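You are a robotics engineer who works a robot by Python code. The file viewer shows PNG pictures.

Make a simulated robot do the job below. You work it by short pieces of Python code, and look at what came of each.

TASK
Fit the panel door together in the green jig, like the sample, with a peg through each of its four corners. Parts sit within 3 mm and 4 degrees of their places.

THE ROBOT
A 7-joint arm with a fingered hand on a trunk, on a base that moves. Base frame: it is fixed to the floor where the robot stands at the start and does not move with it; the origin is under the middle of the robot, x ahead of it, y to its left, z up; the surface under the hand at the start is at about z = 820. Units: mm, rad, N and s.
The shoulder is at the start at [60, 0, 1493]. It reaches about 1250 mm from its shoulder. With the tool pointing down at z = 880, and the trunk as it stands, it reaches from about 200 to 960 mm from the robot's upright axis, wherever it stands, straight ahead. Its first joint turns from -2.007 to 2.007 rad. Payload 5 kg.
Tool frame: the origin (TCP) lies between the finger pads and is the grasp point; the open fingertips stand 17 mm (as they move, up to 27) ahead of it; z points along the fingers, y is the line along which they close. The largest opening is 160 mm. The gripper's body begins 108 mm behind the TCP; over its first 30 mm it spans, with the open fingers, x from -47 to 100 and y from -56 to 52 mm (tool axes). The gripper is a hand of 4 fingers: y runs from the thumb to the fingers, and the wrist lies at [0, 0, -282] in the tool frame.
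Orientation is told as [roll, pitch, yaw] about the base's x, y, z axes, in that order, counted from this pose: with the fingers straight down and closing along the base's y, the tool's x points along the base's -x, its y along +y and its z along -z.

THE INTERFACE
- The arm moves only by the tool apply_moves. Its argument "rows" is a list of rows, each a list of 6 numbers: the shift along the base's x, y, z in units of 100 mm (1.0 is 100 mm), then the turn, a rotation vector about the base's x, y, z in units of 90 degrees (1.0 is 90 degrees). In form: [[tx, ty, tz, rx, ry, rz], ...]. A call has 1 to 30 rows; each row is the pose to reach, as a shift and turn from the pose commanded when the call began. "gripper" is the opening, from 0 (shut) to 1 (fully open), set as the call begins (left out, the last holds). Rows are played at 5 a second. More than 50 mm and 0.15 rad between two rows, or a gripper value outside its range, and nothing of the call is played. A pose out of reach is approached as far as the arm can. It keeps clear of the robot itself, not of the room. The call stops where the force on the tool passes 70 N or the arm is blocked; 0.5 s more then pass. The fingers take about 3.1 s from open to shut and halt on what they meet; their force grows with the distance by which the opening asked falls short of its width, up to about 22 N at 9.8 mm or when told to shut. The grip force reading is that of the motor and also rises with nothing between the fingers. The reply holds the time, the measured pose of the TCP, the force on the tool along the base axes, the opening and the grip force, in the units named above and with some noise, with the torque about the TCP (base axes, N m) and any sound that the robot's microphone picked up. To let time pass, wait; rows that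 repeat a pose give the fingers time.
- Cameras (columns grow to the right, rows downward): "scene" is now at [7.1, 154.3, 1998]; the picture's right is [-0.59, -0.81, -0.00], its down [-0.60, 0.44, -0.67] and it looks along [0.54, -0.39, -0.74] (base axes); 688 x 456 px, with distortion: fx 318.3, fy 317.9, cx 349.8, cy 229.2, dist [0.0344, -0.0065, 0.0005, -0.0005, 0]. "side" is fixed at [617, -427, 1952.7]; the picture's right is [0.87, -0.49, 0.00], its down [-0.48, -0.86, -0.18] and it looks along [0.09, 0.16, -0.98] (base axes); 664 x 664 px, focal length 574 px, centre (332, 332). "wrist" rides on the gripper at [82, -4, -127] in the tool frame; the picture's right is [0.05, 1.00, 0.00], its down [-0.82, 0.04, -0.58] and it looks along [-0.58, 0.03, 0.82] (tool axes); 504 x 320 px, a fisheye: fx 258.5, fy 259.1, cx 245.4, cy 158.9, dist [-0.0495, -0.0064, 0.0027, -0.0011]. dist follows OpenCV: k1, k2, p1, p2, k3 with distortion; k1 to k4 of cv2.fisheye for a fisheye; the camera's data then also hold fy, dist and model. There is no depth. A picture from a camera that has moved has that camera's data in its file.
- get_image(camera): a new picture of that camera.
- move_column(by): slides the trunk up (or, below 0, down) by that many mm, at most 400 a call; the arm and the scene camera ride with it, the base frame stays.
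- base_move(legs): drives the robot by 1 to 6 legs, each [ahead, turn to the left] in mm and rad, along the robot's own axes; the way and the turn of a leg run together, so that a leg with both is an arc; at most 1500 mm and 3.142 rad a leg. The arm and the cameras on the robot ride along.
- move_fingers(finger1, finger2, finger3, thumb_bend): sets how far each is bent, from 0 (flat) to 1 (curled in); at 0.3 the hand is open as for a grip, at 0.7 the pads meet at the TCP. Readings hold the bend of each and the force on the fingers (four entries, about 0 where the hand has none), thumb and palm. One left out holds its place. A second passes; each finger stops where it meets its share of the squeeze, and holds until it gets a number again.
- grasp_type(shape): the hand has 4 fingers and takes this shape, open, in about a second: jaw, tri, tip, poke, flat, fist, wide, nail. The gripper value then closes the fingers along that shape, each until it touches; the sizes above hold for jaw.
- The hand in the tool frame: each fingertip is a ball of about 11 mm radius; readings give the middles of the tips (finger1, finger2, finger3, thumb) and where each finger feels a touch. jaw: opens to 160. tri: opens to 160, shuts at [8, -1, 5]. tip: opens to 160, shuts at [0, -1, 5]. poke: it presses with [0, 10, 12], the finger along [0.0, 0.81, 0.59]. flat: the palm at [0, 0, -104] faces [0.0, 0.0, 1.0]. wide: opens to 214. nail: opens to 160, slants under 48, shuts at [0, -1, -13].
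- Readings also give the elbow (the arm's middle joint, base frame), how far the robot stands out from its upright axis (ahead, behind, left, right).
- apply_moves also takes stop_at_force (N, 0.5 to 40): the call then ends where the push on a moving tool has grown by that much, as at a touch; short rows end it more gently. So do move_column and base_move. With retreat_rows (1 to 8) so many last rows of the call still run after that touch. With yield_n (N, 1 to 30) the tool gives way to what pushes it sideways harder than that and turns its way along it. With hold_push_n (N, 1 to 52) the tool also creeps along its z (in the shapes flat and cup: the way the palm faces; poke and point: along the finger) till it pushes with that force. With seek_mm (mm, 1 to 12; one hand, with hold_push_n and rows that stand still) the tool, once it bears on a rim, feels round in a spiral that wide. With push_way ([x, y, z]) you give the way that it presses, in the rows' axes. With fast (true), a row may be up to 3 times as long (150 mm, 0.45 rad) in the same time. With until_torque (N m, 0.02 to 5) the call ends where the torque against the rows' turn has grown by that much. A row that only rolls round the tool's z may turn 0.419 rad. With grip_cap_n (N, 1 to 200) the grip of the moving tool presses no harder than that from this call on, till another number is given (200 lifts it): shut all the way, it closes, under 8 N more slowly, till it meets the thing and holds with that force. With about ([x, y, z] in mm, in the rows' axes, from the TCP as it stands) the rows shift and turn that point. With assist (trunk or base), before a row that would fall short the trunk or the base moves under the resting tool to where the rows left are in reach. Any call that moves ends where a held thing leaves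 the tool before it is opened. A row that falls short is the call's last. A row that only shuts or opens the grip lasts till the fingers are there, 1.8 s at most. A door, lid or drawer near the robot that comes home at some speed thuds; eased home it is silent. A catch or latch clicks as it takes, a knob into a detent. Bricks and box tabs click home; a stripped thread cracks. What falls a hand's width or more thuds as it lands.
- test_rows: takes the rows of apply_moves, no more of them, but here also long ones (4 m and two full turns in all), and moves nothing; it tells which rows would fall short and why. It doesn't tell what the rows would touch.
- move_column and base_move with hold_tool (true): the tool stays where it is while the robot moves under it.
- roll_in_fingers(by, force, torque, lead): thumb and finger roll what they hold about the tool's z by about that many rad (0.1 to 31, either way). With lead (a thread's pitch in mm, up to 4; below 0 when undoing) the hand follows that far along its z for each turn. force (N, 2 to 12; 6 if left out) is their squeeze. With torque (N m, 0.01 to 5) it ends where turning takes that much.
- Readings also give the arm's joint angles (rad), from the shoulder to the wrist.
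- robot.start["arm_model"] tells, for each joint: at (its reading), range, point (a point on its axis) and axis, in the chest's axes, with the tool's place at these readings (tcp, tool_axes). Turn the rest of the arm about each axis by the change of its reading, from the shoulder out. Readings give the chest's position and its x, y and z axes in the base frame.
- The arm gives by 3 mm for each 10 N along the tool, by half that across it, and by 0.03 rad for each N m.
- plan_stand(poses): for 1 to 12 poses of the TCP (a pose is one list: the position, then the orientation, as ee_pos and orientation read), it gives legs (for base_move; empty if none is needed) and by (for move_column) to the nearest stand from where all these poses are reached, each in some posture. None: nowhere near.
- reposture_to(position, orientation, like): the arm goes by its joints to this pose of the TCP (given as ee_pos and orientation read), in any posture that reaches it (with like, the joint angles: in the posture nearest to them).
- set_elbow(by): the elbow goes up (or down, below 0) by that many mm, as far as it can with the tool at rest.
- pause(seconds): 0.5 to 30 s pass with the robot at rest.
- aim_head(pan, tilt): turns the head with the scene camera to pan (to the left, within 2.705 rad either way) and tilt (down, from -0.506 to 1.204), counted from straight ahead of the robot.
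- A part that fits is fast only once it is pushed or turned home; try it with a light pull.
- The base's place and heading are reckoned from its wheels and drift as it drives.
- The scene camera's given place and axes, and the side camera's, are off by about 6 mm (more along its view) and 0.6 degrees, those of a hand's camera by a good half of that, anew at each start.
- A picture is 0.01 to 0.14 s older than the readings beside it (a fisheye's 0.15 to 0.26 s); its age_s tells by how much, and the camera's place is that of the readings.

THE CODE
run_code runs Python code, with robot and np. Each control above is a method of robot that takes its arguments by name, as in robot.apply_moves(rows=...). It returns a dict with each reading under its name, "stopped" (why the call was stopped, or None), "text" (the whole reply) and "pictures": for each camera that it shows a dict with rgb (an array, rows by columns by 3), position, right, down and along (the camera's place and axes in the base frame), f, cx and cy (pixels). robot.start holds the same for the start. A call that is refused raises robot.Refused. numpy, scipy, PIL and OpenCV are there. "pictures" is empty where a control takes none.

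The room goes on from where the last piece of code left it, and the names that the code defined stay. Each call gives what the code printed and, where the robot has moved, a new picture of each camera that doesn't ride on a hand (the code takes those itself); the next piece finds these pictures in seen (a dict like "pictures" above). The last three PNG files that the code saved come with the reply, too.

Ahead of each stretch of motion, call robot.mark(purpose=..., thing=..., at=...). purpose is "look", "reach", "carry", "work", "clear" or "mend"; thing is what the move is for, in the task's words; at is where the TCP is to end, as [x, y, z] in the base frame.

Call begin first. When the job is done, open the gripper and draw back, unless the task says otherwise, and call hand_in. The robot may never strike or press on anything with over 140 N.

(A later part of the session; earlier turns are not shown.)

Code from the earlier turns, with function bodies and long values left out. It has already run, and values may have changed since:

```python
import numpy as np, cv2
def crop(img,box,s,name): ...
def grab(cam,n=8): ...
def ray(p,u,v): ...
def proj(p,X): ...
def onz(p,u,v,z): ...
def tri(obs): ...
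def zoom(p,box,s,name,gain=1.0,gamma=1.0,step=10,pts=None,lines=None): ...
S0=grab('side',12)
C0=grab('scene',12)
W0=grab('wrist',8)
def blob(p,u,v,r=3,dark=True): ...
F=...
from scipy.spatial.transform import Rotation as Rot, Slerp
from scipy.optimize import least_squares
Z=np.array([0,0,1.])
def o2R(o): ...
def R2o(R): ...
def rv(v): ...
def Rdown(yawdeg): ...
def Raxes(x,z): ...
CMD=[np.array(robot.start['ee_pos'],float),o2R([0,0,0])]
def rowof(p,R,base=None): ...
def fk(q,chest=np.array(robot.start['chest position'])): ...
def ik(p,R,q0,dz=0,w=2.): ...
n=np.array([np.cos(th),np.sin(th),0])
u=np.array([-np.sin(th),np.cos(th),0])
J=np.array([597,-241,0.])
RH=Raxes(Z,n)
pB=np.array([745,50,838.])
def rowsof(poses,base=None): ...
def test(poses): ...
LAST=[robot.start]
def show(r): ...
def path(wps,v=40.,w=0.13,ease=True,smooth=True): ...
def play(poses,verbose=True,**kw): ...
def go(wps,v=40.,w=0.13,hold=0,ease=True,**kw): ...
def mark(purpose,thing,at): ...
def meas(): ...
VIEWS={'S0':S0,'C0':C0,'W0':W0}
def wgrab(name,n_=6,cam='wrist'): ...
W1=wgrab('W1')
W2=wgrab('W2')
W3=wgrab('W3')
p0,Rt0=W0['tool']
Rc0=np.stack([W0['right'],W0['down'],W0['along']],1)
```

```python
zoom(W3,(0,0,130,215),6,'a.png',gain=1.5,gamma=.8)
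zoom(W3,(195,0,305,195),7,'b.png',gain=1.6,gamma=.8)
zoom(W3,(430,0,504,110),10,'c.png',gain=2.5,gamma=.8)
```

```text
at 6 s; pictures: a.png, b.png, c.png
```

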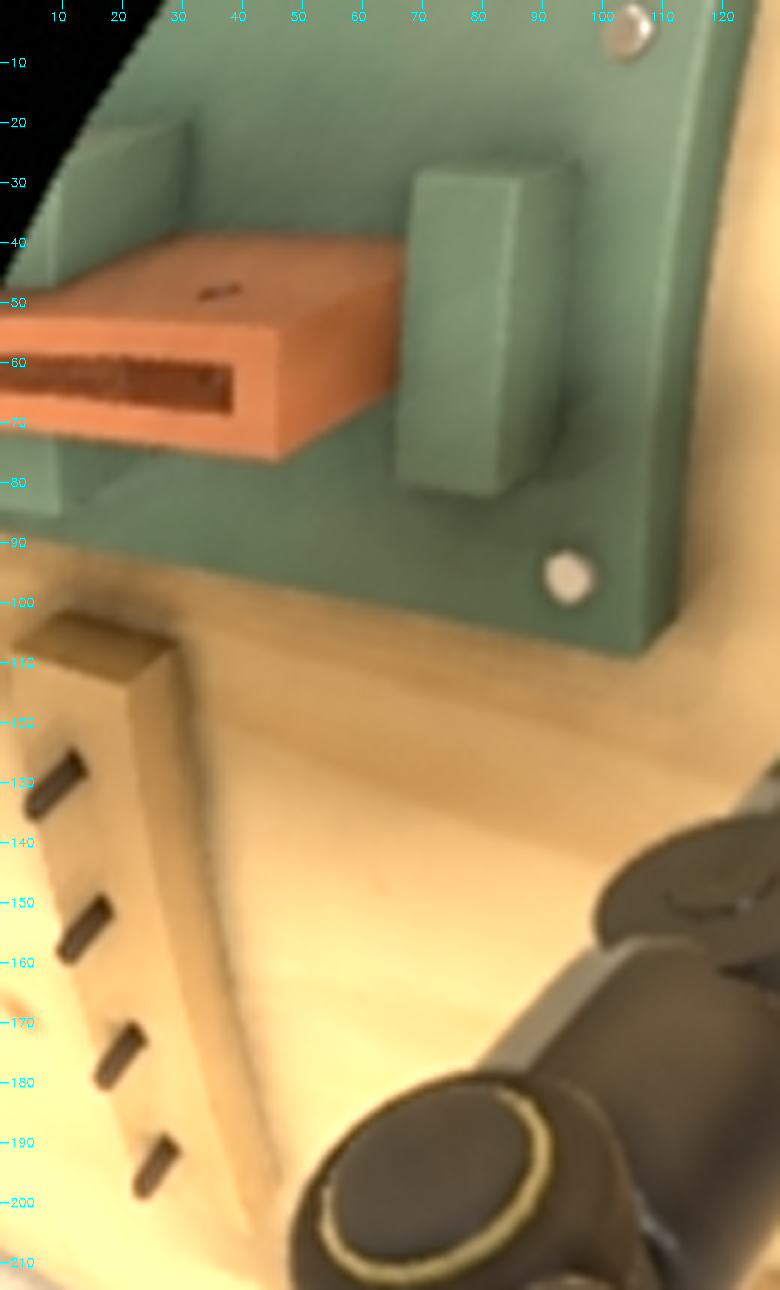

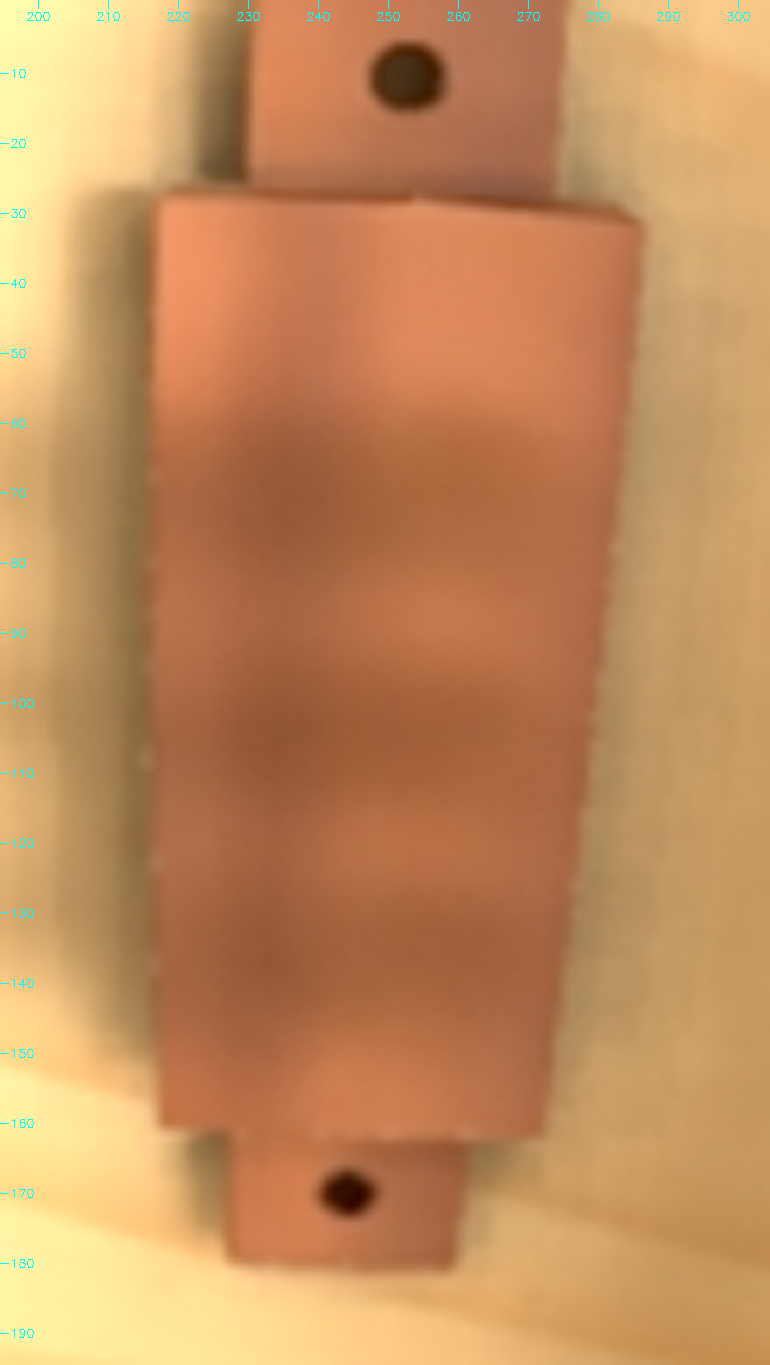

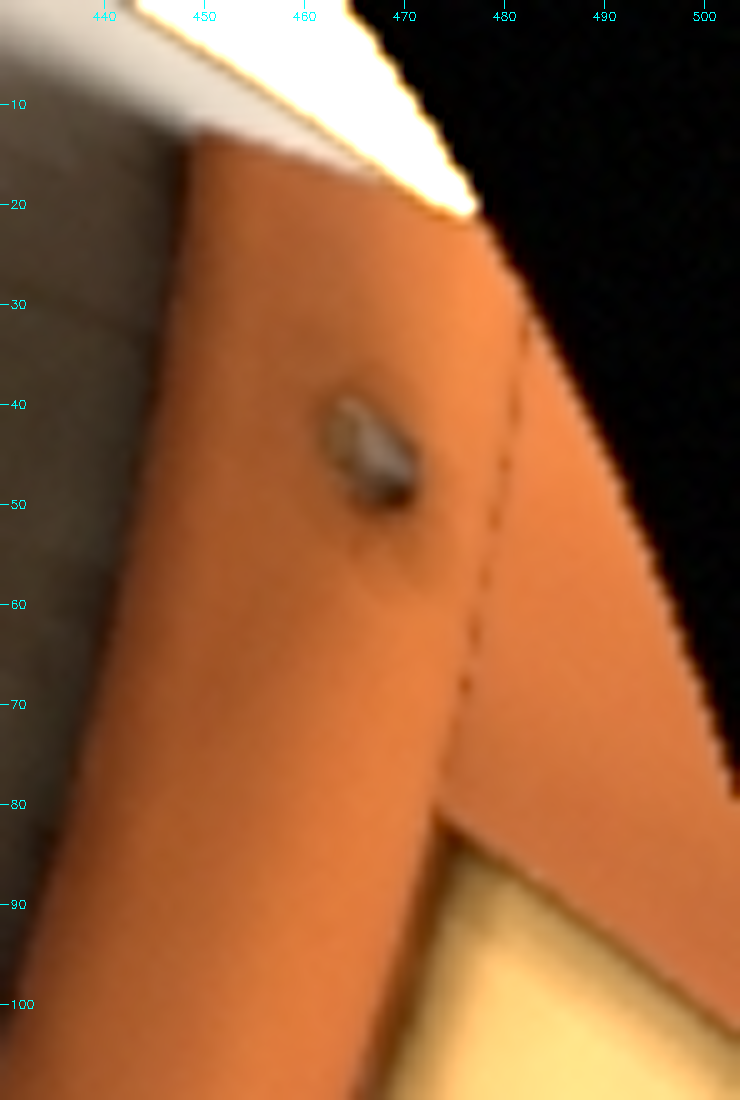

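```python
OBS={}
def add(view,**d):
    for k,uv in d.items(): OBS[(view,k)]=uv
for k,d in F.items():
    for c,vn in zip('SCW',['S0','C0','W0']):
        if c in d: OBS[(vn,k)]=d[c]
add('W2',Lf=(271.2,137.5),Lb=(265.6,152.6),mLf=(260.8,140.0),mLb=(258.6,145.3),hL=(246.3,124.6),s1=(298,98.5),s2=(272.3,156.7),A1=(253.5,31.8),A2=(122.8,6.9),s3=(48,46.2),s4=(48.5,102.2),Rf=(38.8,84),Rb=(39.7,97.3),mRf=(43.6,88.7),mRb=(43.6,94.3),hR=(56.1,81.4),B2=blob(W2,351.3,201.3,4))
add('W1',s3=(203.2,65.5),s4=(185.2,124.6),A2=(306.8,54.8),hR=(228.3,112.2),Rb=(204.3,126.2),Rf=(209,112.5),mRf=(215.3,118.2),mRb=(213.6,124.3),T2=blob(W1,75.2,125.5,4))
add('W3',s1=(104.3,4.7),s2=(94.3,95.8),Lf=(45.8,54.2),Lb=(46.2,76.7),mLf=(38.5,60),mLb=(38.5,68.7),hL=(36.3,48.4),B1=(252.8,10.5),B2=(244.2,170))
add('S0',Lf=(264.3,280.3),Lb=(274.8,279.6),Rf=(275,439.2),Rb=(286,438.5))
add('C0',hL=(311.3,287.4),hR=(370.3,277.1))
S0['cam']='side';C0['cam']='scene'
TC=Rt0.T@Rc0; U,_,Vt=np.linalg.svd(TC);TC=U@Vt; tC=np.array([82.2,-3.8,-126.9])
def Rcam(p):
    M=np.stack([p['right'],p['down'],p['along']],1);U,_,Vt=np.linalg.svd(M);return U@Vt
def corr(p,c,e=None):
    R=Rcam(p);q=dict(p);pos=p['position']+R@c[:3];R=R@rv(c[3:6]/1000)
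    if e is not None: pos=pos+e[:3];R=rv(e[3:]/1000)@R
    q['position']=pos;q['right'],q['down'],q['along']=R.T;return q
def toolof(p):
    Rt=Rcam(p)@TC.T;return p['position']-Rt@tC,Rt
CAL={'wrist':np.zeros(6),'side':np.zeros(6),'scene':np.zeros(6)};PT={};EV={}
TOOLOBS=[]
def BA(verbose=True):
    names=sorted({k for v,k in OBS if sum(1 for vv,kk in OBS if kk==k)>=2})
    vs=sorted({v for v,k in OBS if VIEWS[v]['cam']=='wrist'})
    x0=[CAL['wrist'],CAL['side'],CAL['scene']]+[EV.get(v,np.zeros(6)) for v in vs]
    x0+=[tri([(corr(VIEWS[v],CAL[VIEWS[v]['cam']]),*uv) for (v,kk),uv in OBS.items() if kk==k])[0] for k in names]
    x0=np.concatenate(x0);nv=len(vs)
    allv=sorted({v for v,k in OBS});by={v:[(names.index(k),uv) for (vv,k),uv in OBS.items() if vv==v and k in names] for v in allv}
    def f(x,rep=False):
        c=dict(wrist=x[:6],side=x[6:12],scene=x[12:18]);E=x[18:18+6*nv].reshape(-1,6);P=x[18+6*nv:].reshape(-1,3)
        r=[c['wrist']/np.array([2.5,2.5,3.5,5,5,5]),c['side']/np.array([5,5,8,9,9,9]),c['scene']/np.array([5,5,8,9,9,9]),(E/np.array([.3,.3,.3,1,1,1])).ravel()]
        for v in allv:
            if not by[v]: continue
            p=VIEWS[v];q=corr(p,c[p['cam']],E[vs.index(v)] if v in vs else None)
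            d=proj(q,P[[i for i,_ in by[v]]])-np.array([uv for _,uv in by[v]])
            r.append(d.ravel()/.35)
            if rep: print(v,'rms %.2f'%np.sqrt((d**2).mean()),[(names[i],np.round(dd,1).tolist()) for (i,_),dd in zip(by[v],d) if np.abs(dd).max()>.7])
        for Xt,uv,sg in TOOLOBS:
            r.append((proj(toolcam(c['wrist']),Xt)[0]-uv)/sg)
        return np.concatenate(r)
    s=least_squares(f,x0,loss='soft_l1',f_scale=2.);x=s.x
    CAL.update(wrist=x[:6],side=x[6:12],scene=x[12:18])
    for i,v in enumerate(vs): EV[v]=x[18+6*i:24+6*i]
    for i,k in enumerate(names): PT[k]=x[18+6*nv+3*i:21+6*nv+3*i]
    if verbose:
        f(x,True);print(CAL);print('sd',np.sqrt(np.diag(np.linalg.inv(s.jac.T@s.jac)))[:6])
def toolcam(c=None):
    p={k:W0[k] for k in ('f','fy','cx','cy','dist','model')};p['position']=tC;p['right'],p['down'],p['along']=TC.T
    return corr(p,CAL['wrist'] if c is None else c)
def V(name): p=VIEWS[name];return corr(p,CAL[p['cam']],EV.get(name))
BA()
for k,x in PT.items(): print(k,x,' n,u: %.1f %.1f'%((x-J)@n,(x-J)@u))
def sphere(p,c,r):
    d=c-p['position'];D=np.linalg.norm(d);d=d/D;a=np.cross(d,[.3,.5,.8]);a/=np.linalg.norm(a);b=np.cross(d,a)
    t=np.linspace(0,2*np.pi,40);return proj(p,c+(r*D/np.sqrt(D*D-r*r))*(np.outer(np.cos(t),a)+np.outer(np.sin(t),b)))
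zoom(W3,(110,70,400,220),5,'a.png',gain=1.6,gamma=.8,lines=[sphere(toolcam(),np.array(t),11) for t in W3['tips']])
```

```text
C0 rms 0.17 []
S0 rms 0.19 []
W0 rms 0.23 []
W1 rms 0.28 [('T2', [0.2, 0.8])]
W2 rms 0.22 [('B2', [0.3, -0.8])]
W3 rms 0.16 []
{'wrist': array([-0.2,  0.3,  3.1, -8.4,  0.9,  3.2]), 'side': array([ 0.5, -1.8, -4. ,  1.7,  2.5, -7.4]), 'scene': array([  1.5,   0.9, -14.2,  -4.1,   7.8,  -5.1])}
sd [2.3 2.4 3.4 4.9 2.  2.4]
A1 [ 546.5 -106.2  833.8]  n,u: -100.9 102.6
A2 [ 482.  -252.5  834. ]  n,u: -100.4 -57.3
B1 [668.4  62.3 835.2]  n,u: -58.1 306.1
B2 [827.6  35.6 834.5]  n,u: 98.2 346.5
Lb [ 671.8 -108.   889.8]  n,u: 14.3 152.0
Lf [ 653.3 -100.3  890. ]  n,u: -5.8 151.4
Rb [ 550.1 -383.6  888.2]  n,u: 15.1 -149.3
Rf [ 532.2 -375.3  889.1]  n,u: -4.5 -149.0
T1 [ 340.  -484.3  839.7]  n,u: -135.8 -326.8
T2 [ 552.5 -616.7  840.3]  n,u: 112.1 -361.4
hL [ 642.4 -126.   875.3]  n,u: -5.3 123.5
hR [ 540.8 -354.6  874.8]  n,u: -5.2 -126.6
mLb [ 661.7 -114.8  889.8]  n,u: 7.8 141.6
mLf [ 654.7 -111.6  890. ]  n,u: 0.1 141.6
mRb [ 548.  -371.8  889.5]  n,u: 8.5 -139.4
mRf [ 541.  -369.1  888.4]  n,u: 0.9 -139.8
s1 [631.2 -61.6 841.2]  n,u: -41.7 177.8
s2 [714.1 -98.3 841.3]  n,u: 48.9 177.9
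s3 [ 488.8 -383.7  840.7]  n,u: -40.8 -174.4
s4 [ 571.  -420.1  841. ]  n,u: 49.1 -174.2
at 6 s; pictures: a.png
```

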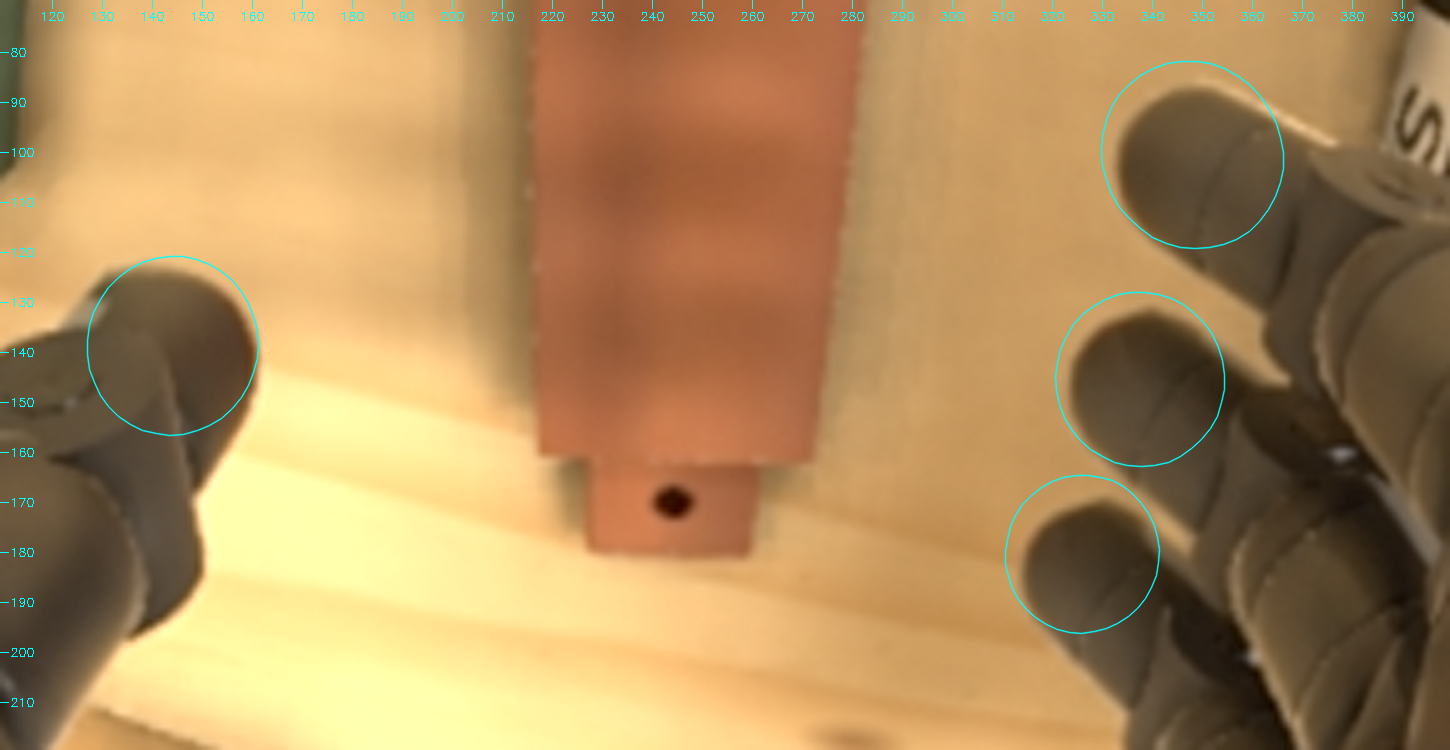

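```python
w3=V('W3')
cB=[onz(w3,*uv,840.5) for uv in [(217,28),(286.5,31.5),(217.2,160.8),(272.2,162.2)]]
print(np.array(cB));print('w',np.linalg.norm(cB[0]-cB[1]),np.linalg.norm(cB[2]-cB[3]),'L',np.linalg.norm(cB[0]-cB[2]),np.linalg.norm(cB[1]-cB[3]))
tB=[onz(w3,*uv,834.5) for uv in [(230,20),(274,20),(227,180),(259.7,181)]];print(np.array(tB),np.linalg.norm(tB[0]-tB[1]),np.linalg.norm(tB[2]-tB[3]))
c=np.mean(cB,0);d=(cB[2]+cB[3]-cB[0]-cB[1]);yB=np.degrees(np.arctan2(d[1],d[0]));print(c,yB)
RB=Rdown(-9.55); gB=np.r_[c[:2],0]+RB[:,1]*1.0
mark('reach','wide rail',gB+[0,0,839])
go([(gB+[0,0,880],RB),(gB+[0,0,846],RB)],v=30,gripper=0.45)
r=go([(gB+[0,0,832],RB)],v=2.5,ease=False,stop_at_force=3)
print(r['fingertips'])
W4=wgrab('W4');zoom(W4,(0,0,504,320),3,'a.png',step=20,gain=1.3)
```

```text
[[679.   32.3 840.5]
 [688.1  87.1 840.5]
 [807.6  10.9 840.5]
 [816.1  65.8 840.5]]
w 55.52750874168416 55.63752436413533 L 130.3309703063942 129.6962334292701
[[674.3  43.1 834.5]
 [678.2  78.6 834.5]
 [838.8  15.4 834.5]
 [844.6  50.9 834.5]] 35.67543895490271 35.947739576255834
[747.7  49.  840.5] -9.464331998962837
t 7.5 stop None pos [747.5, 48.8, 847.5] ori [-0.001, 0.002, -0.171] F [0.7, 0.7, -0.5] T [0.0, -0.02, 0.0] w 71.4 gf 0.1
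  q [-0.105, 1.372, -0.047, 1.435, 0.136, 0.339, -1.433] ff [0.1, 0.0, 0.0, 0.0, 0.1, 0.0] chest [-0.2, -0.3, 1492.6]
   ["joints allow a turn about the tool's z of: [5.061, -2.443]"]
t 9.1 stop stopped in row 6: the force on the tool changed by as much as was asked; the commanded pose now lies on the row's line, as far along as the tool got pos [748.7, 50.2, 838.4] ori [0.0, 0.0, -0.171] F [1.0, -0.7, 0.7] T [0.06, -0.07, -0.03] w 71.7 gf 0.0
  q [-0.105, 1.388, -0.044, 1.422, 0.134, 0.333, -1.431] ff [0.4, 0.3, 0.3, 0.0, 0.0, 0.1] chest [-0.4, -0.3, 1492.6]
   ['touch: [[30.7, 47.4, 18.2], [0.3, 46.6, 19.0], -, -]', "joints allow a turn about the tool's z of: [5.061, -2.443]", "stopped in row 6: the force on the tool changed by as much as was asked; the commanded pose now lies on the row's line, as far along as the tool got"]
[[30.5, 47.1, 6.9], [-0.4, 47.3, 6.0], [-29.9, 47.4, 6.3], [-0.3, -47.3, 3.6]]
at 9 s; pictures: scene, side, a.png
```

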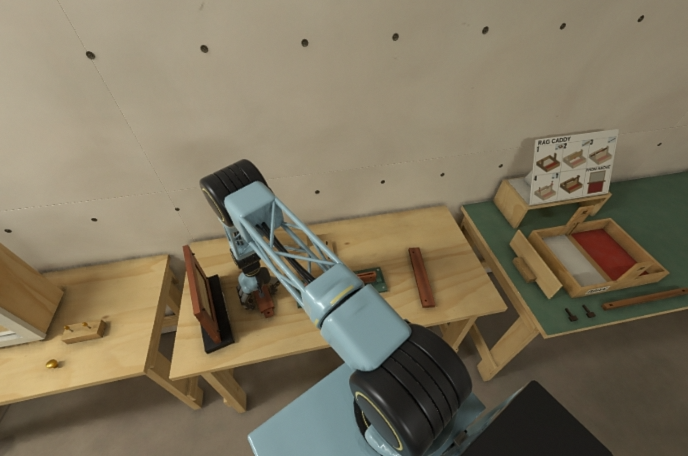

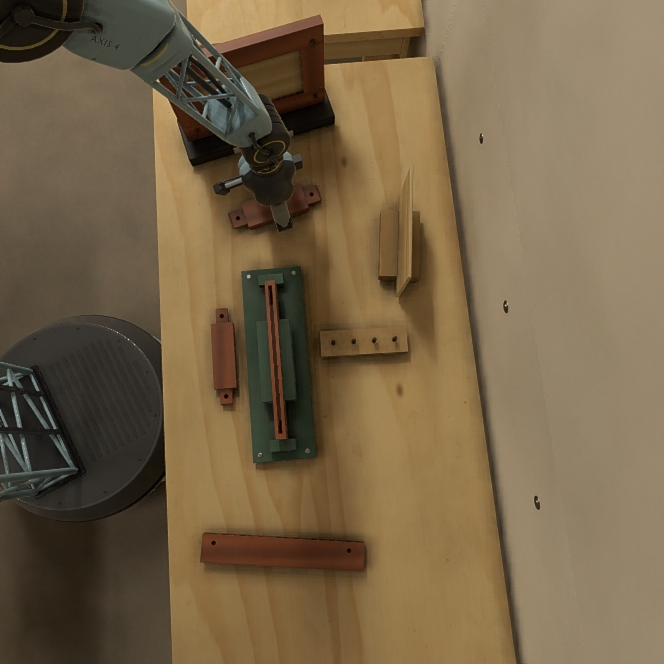

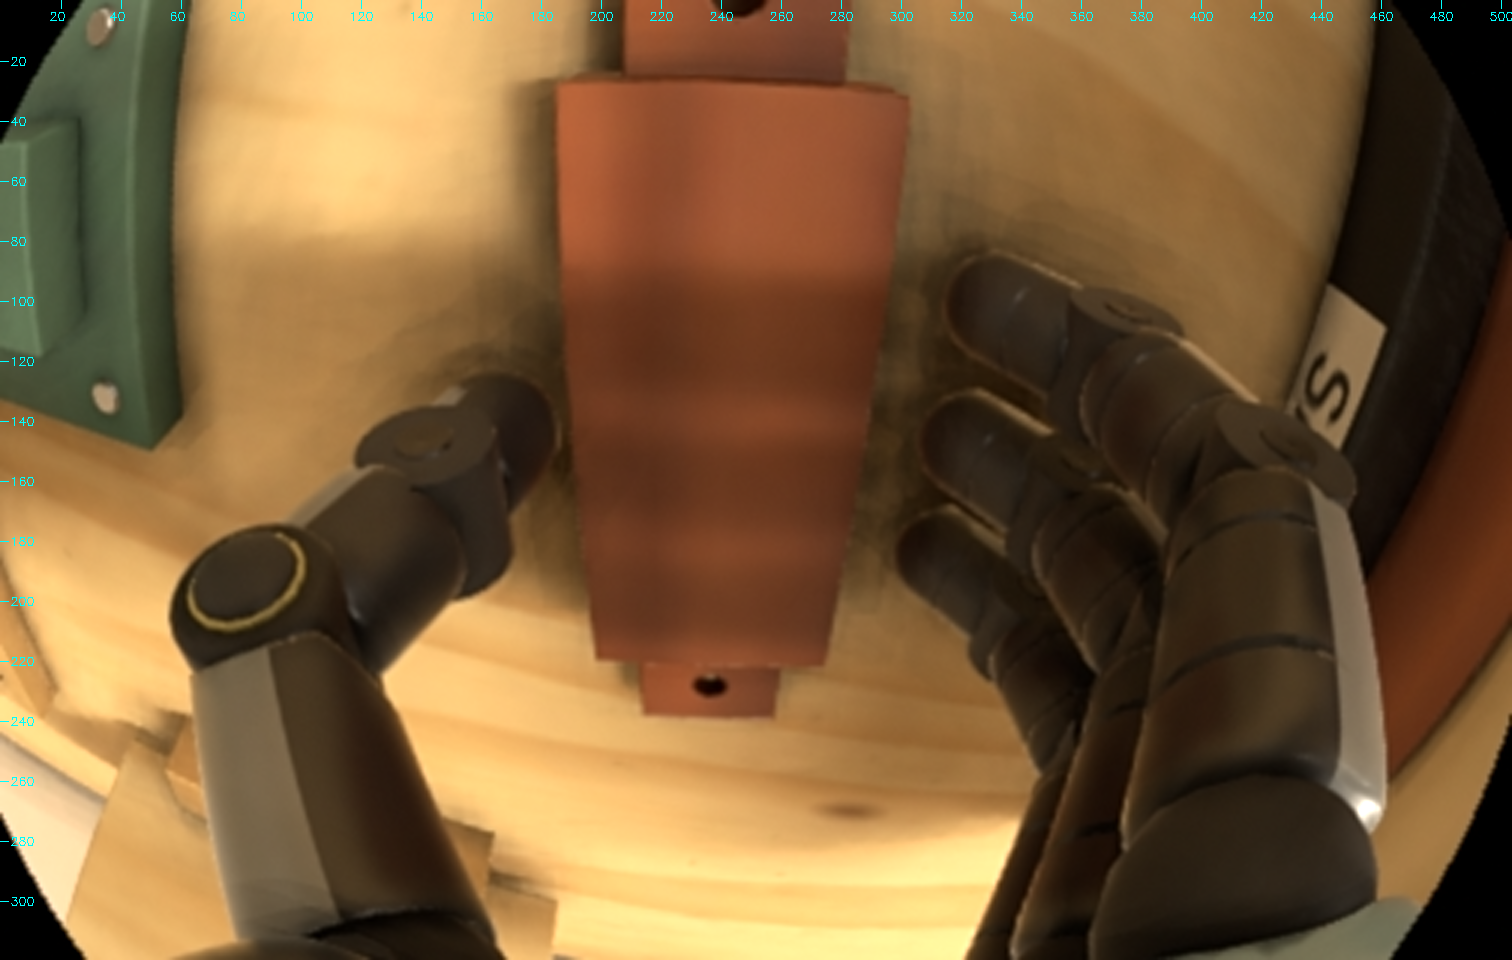

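```python
CMD[1]=RB
r=go([(gB-RB[:,1]*2+[0,0,839.8],RB)],hold=3,gripper=0.0)
print(r['fingertips'],r['bend'])
W5=wgrab('W5');zoom(W5,(100,0,400,260),4,'a.png',step=20,gain=1.5,gamma=.85)
```

```text
t 10.3 stop None pos [745.8, 49.1, 841.5] ori [-0.001, 0.0, -0.171] F [0.1, 0.7, 0.1] T [0.01, 0.02, 0.02] w 51.6 gf 19.9
  q [-0.103, 1.382, -0.045, 1.431, 0.133, 0.33, -1.431] ff [0.9, 0.8, 0.8, 0.1, 2.4, 0.0] chest [-0.4, -0.2, 1492.6]
   ['mean force: [0.04, -0.02, 0.21]', 'touch: [[29.2, 26.8, 6.9], [-0.6, 27.1, 6.1], [-29.8, 27.4, 6.8], [-0.3, -28.8, 4.6]]', "joints allow a turn about the tool's z of: [5.061, -2.443]"]
[[30.0, 35.2, 7.2], [-0.2, 37.6, 6.4], [-29.8, 37.5, 6.4], [-0.3, -40.0, 6.0]] [0.57, 0.57, 0.57, 0.57]
at 10 s; pictures: scene, side, a.png
```

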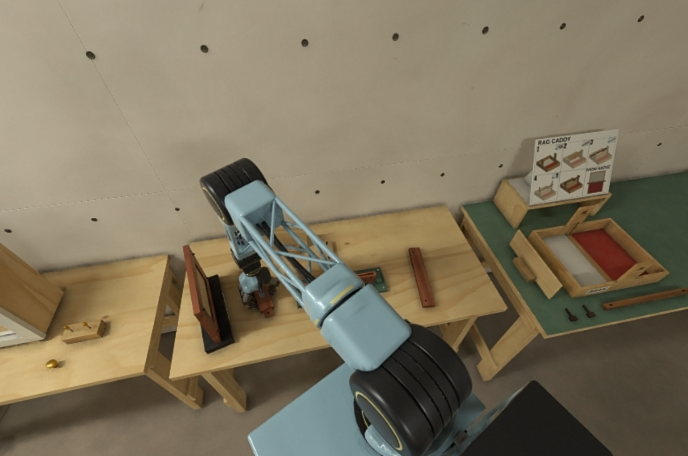

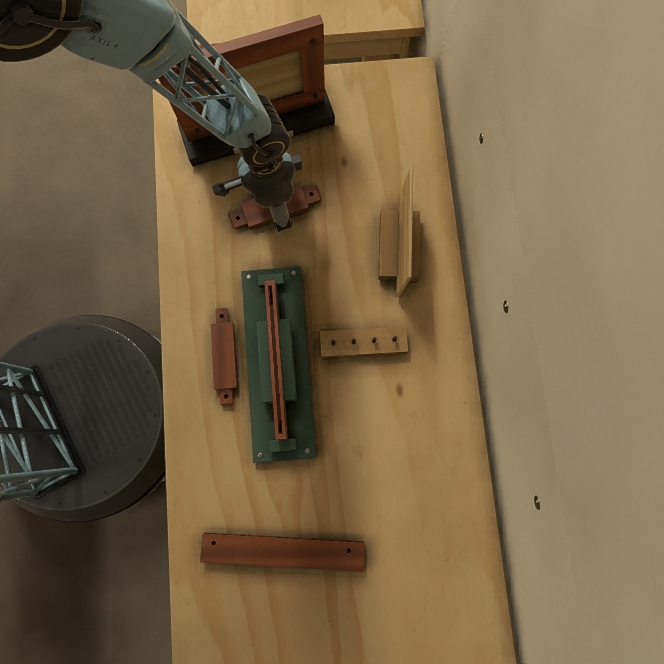

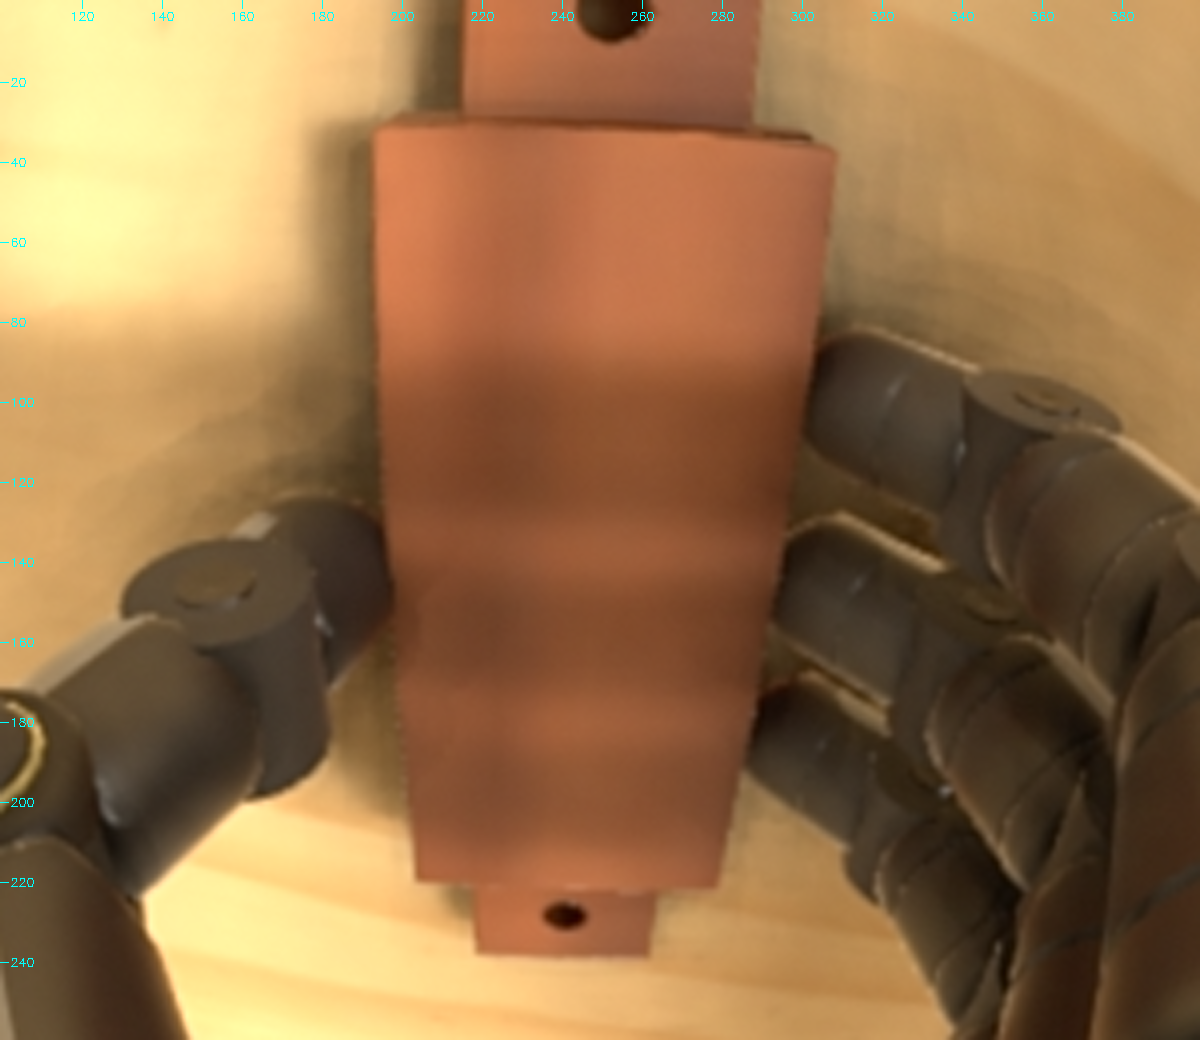

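```python
def now(k=6):
    ps=[robot.get_image(camera='wrist')['pictures']['wrist'] for i in range(k)]
    T=[toolof(p) for p in ps]
    return np.mean([t[0] for t in T],0),Rot.from_matrix([t[1] for t in T]).mean().as_matrix()
def sync():
    p,R=now();print('sync d',p-CMD[0],np.round(Rot.from_matrix(R@CMD[1].T).as_rotvec()*1000,1));CMD[0],CMD[1]=p,R
sync()
def NU(a,b,z): return J+n*a+u*b+Z*z
def nu(x): x=np.array(x);return np.array([(x-J)@n,(x-J)@u,x[2]])
def RT(yaw,tilt): return rv(-u*np.radians(tilt))@Rdown(yaw)
p=CMD[0].copy()
wps=[(p+[0,0,60],RB),((715,-10,985),RT(-45,5)),((680,-80,1030),RT(-110,32)),(NU(8,128,1032),RT(-170,66)),(NU(-2,123.5,1008),RH)]
test(path(wps)[::2])
mark('carry','wide rail',NU(-2,123.5,954))
r=go(wps,w=0.14)
W6=wgrab('W6');zoom(W6,(0,0,504,320),3,'a.png',step=20,gain=1.3,gamma=.85)
print(r['fingertips'])
```

```text
sync d [-0.5  0.4  1.9] [ 0.3 -1.2 -3.3]
every row is in reach
t 12.5 stop stopped in row 7: the held thing left the tool; the commanded pose is now the measured one pos [723.4, 4.0, 960.9] ori [0.025, -0.059, -0.631] F [1.2, 0.1, 0.6] T [-0.04, 0.05, 0.02] w 25.0 gf 0.1
  q [-0.058, 1.115, -0.059, 1.73, 0.157, 0.236, -1.059] ff [0.0, 0.0, 0.0, 0.0, 0.0, 0.0] chest [2.7, 0.4, 1490.6]
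   ["joints allow a turn about the tool's z of: [4.887, -2.967]", 'heard: thud', 'stopped in row 7: the held thing left the tool; the commanded pose is now the measured one']
[[29.8, 23.0, 5.9], [0.6, 23.2, 5.7], [-29.8, 22.3, 6.2], [0.0, -22.9, 3.4]]
at 13 s; pictures: scene, side, a.png
```

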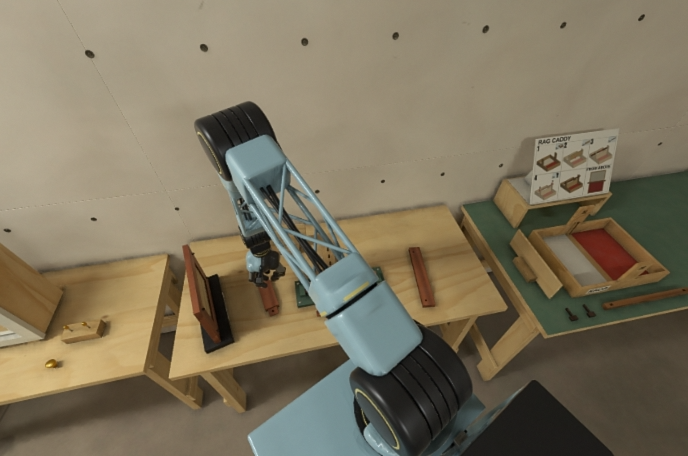

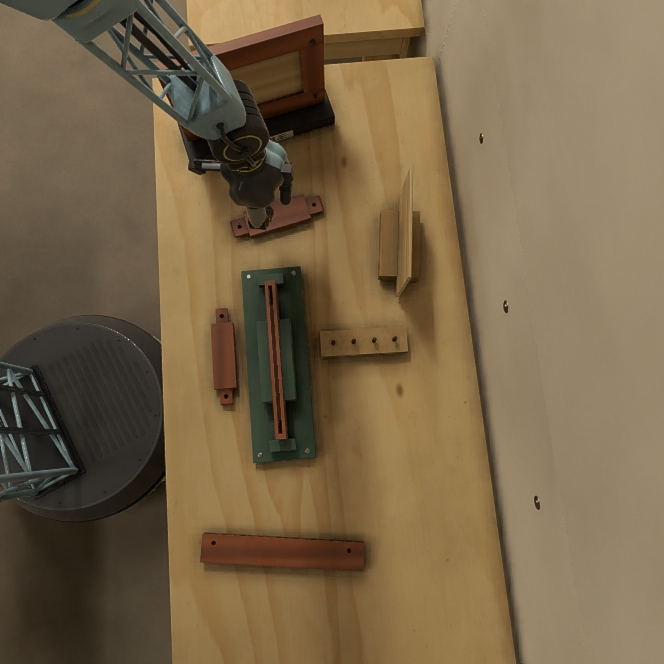

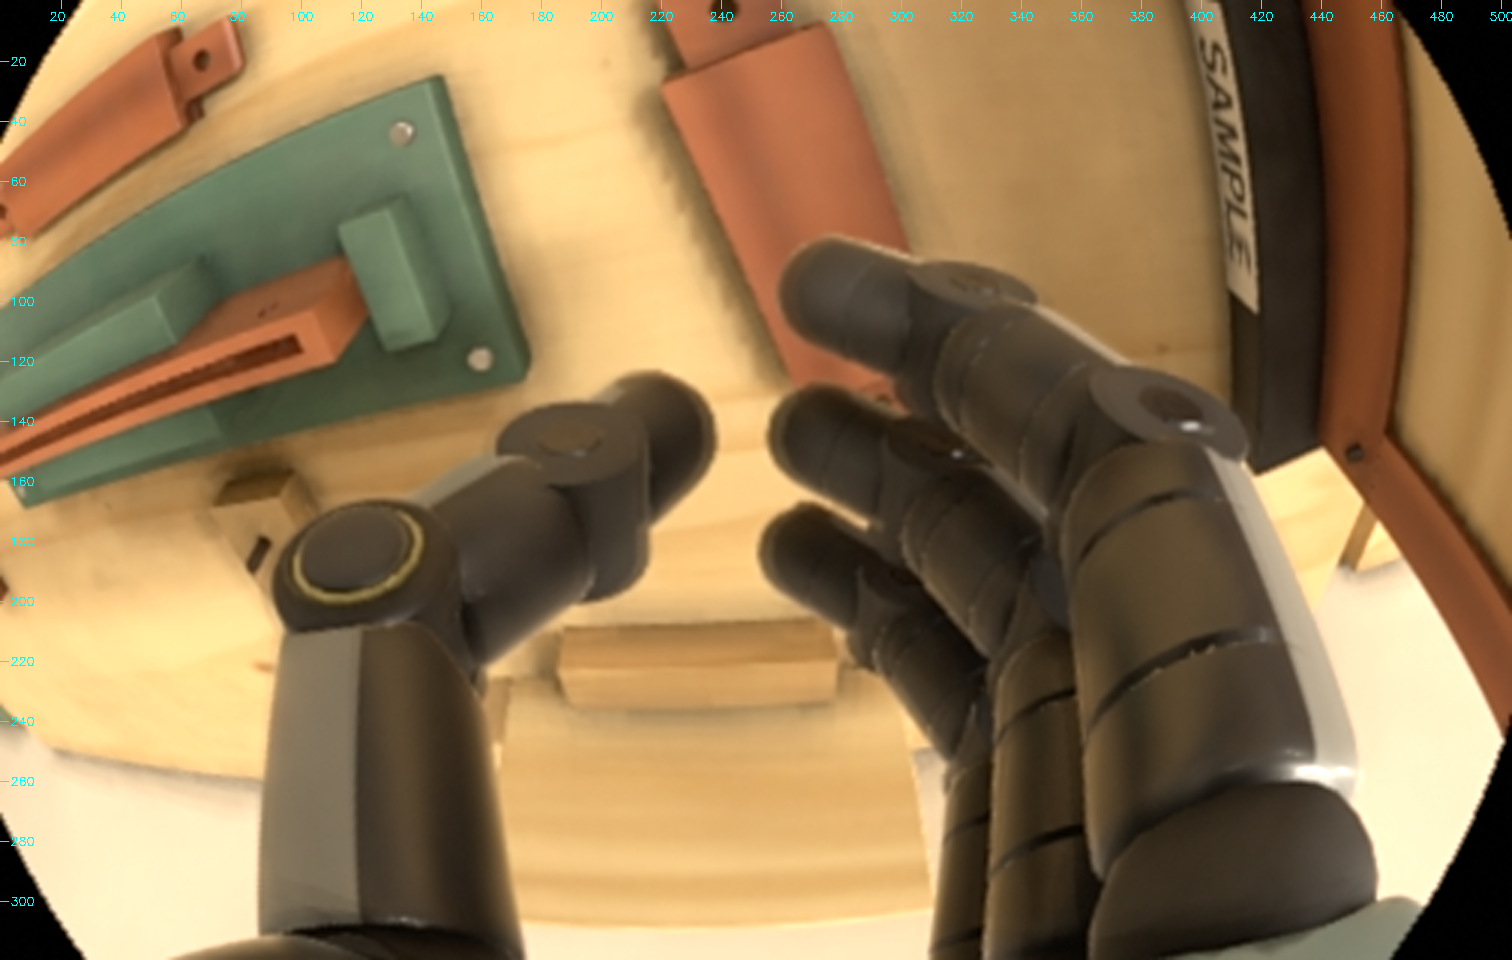

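```python
S1=wgrab('S1',12,'side');C1=wgrab('C1',12,'scene')
zoom(S1,(220,180,340,250),10,'a.png',gain=1.6,gamma=.8)
zoom(C1,(245,265,305,325),12,'b.png',gain=1.4,gamma=.8)
zoom(W6,(0,0,320,150),4,'c.png',gain=1.4,gamma=.8)
```

```text
at 13 s; pictures: a.png, b.png, c.png
```

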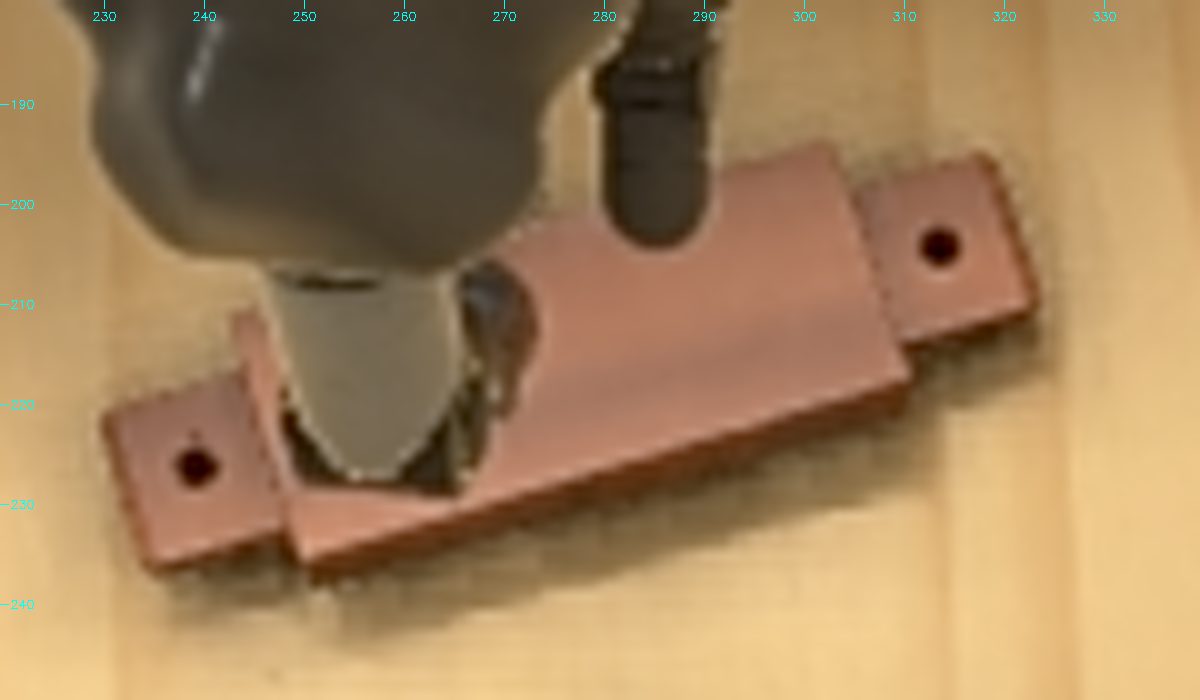

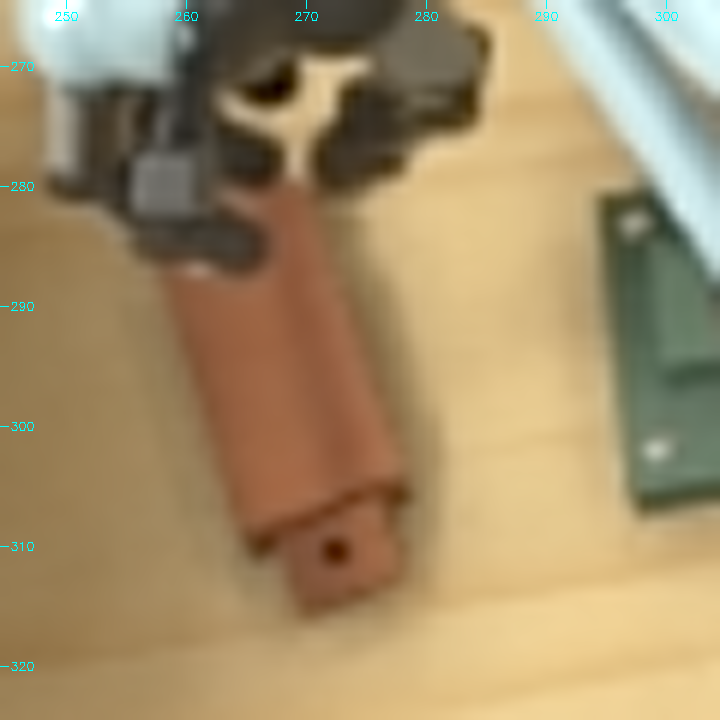

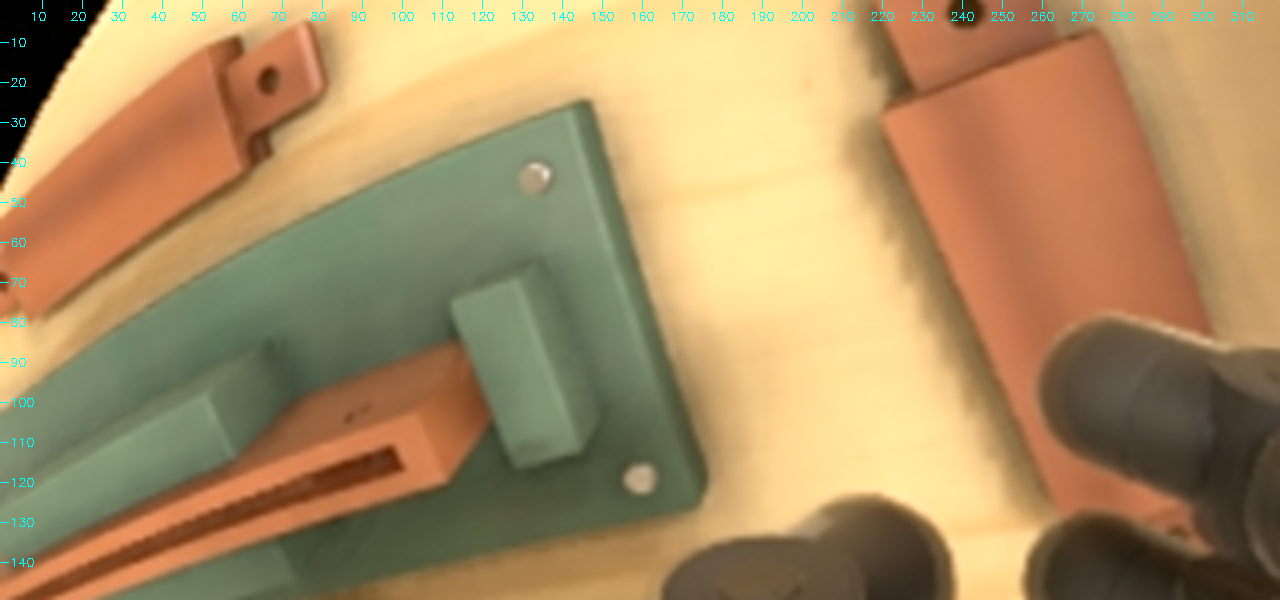

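```python
add('W6',s1=(133,44),s2=(159.5,119),A1=(66.5,19),Lf=(103.2,102.5),Lb=(110.7,120.3),mLf=(97.5,110.5),mLb=(100.3,116.7))
add('W4',s1=blob(W4,32.7,8.3,6,False),s2=blob(W4,34.7,132,7,False),B2=(236.2,227.7))
BA()
s1=V('S1');b1=onz(s1,*blob(S1,239.2,226.2,4),834.3);b2=onz(s1,*blob(S1,313.5,204.2,4),834.3)
s0=V('S0');print(onz(s0,*F['B1']['S'],834.3),onz(s0,*F['B2']['S'],834.3),PT['B1'],PT['B2'])
d=b2-b1;yB=np.degrees(np.arctan2(d[1],d[0]));cB=(b1+b2)/2;print(b1,b2,cB,yB)
RB=Rdown(yB);gB=np.r_[cB[:2],0]+RB[:,1]*0.5
sync()
mark('mend','wide rail',gB+[0,0,838.5])
r=go([(gB+[0,0,900],RB),(gB+[0,0,850],RB)],v=22,gripper=0.47)
sync()
r=go([(gB+[0,0,838.6],RB)],v=6,hold=1)
print(now()[0],r['fingertips'])
W7=wgrab('W7');zoom(W7,(100,0,400,260),4,'a.png',step=20,gain=1.5,gamma=.85)
```

```text
C0 rms 0.16 []
S0 rms 0.18 []
W0 rms 0.26 []
W1 rms 0.28 [('T2', [0.2, 0.8])]
W2 rms 0.27 [('s2', [0.5, 0.9]), ('B2', [0.1, -0.7])]
W3 rms 0.22 []
W4 rms 0.47 []
W6 rms 0.32 []
{'wrist': array([ 1.6, -0.4,  2.6, -3. ,  2.7,  5.2]), 'side': array([ 0.8, -3.5, -2.2,  0.9, -0.8, -6.2]), 'scene': array([  1.1,   1.1, -14.5,  -6.4,   7.8,  -4.5])}
sd [1.2 1.8 2.7 3.1 1.6 2. ]
[666.7  64.7 834.3] [824.7  37.5 834.3] [666.3  64.9 834.4] [824.9  37.6 833.7]
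[661.3  46.5 834.3] [818.2  14.9 834.3] [739.7  30.7 834.3] -11.363149294016084
sync d [-2.6  1.5  0.7] [ 1.9 -1.7  3. ]
t 15.2 stop None pos [740.1, 29.2, 850.6] ori [-0.007, -0.006, -0.204] F [-0.3, 0.3, 0.2] T [0.0, -0.01, -0.01] w 74.2 gf 0.0
  q [-0.042, 1.351, 0.007, 1.477, -0.045, 0.311, -1.281] ff [0.0, 0.0, 0.1, 0.0, 0.1, 0.0] chest [-0.1, 0.9, 1489.8]
   ["joints allow a turn about the tool's z of: [5.236, -2.443]"]
sync d [ 2.  -1.2  1.5] [-6.2 -4.9 -5.4]
t 16.4 stop None pos [739.1, 32.2, 838.3] ori [-0.001, 0.003, -0.197] F [0.1, 0.1, 3.4] T [0.15, -0.07, -0.01] w 74.2 gf 0.1
  q [-0.033, 1.374, 0.016, 1.459, -0.051, 0.311, -1.292] ff [0.7, 0.9, 1.2, 0.1, 0.0, 0.0] chest [-0.3, 0.7, 1489.9]
   ['touch: [[28.8, 49.1, 19.3], [-1.1, 49.2, 19.1], [-30.9, 48.9, 20.0], -]', "joints allow a turn about the tool's z of: [5.236, -2.443]"]
[739.3  31.9 839.2] [[29.3, 48.1, 7.3], [-0.2, 47.9, 7.8], [-29.7, 48.3, 6.9], [-0.3, -49.7, 3.6]]
at 16 s; pictures: scene, side, a.png
```

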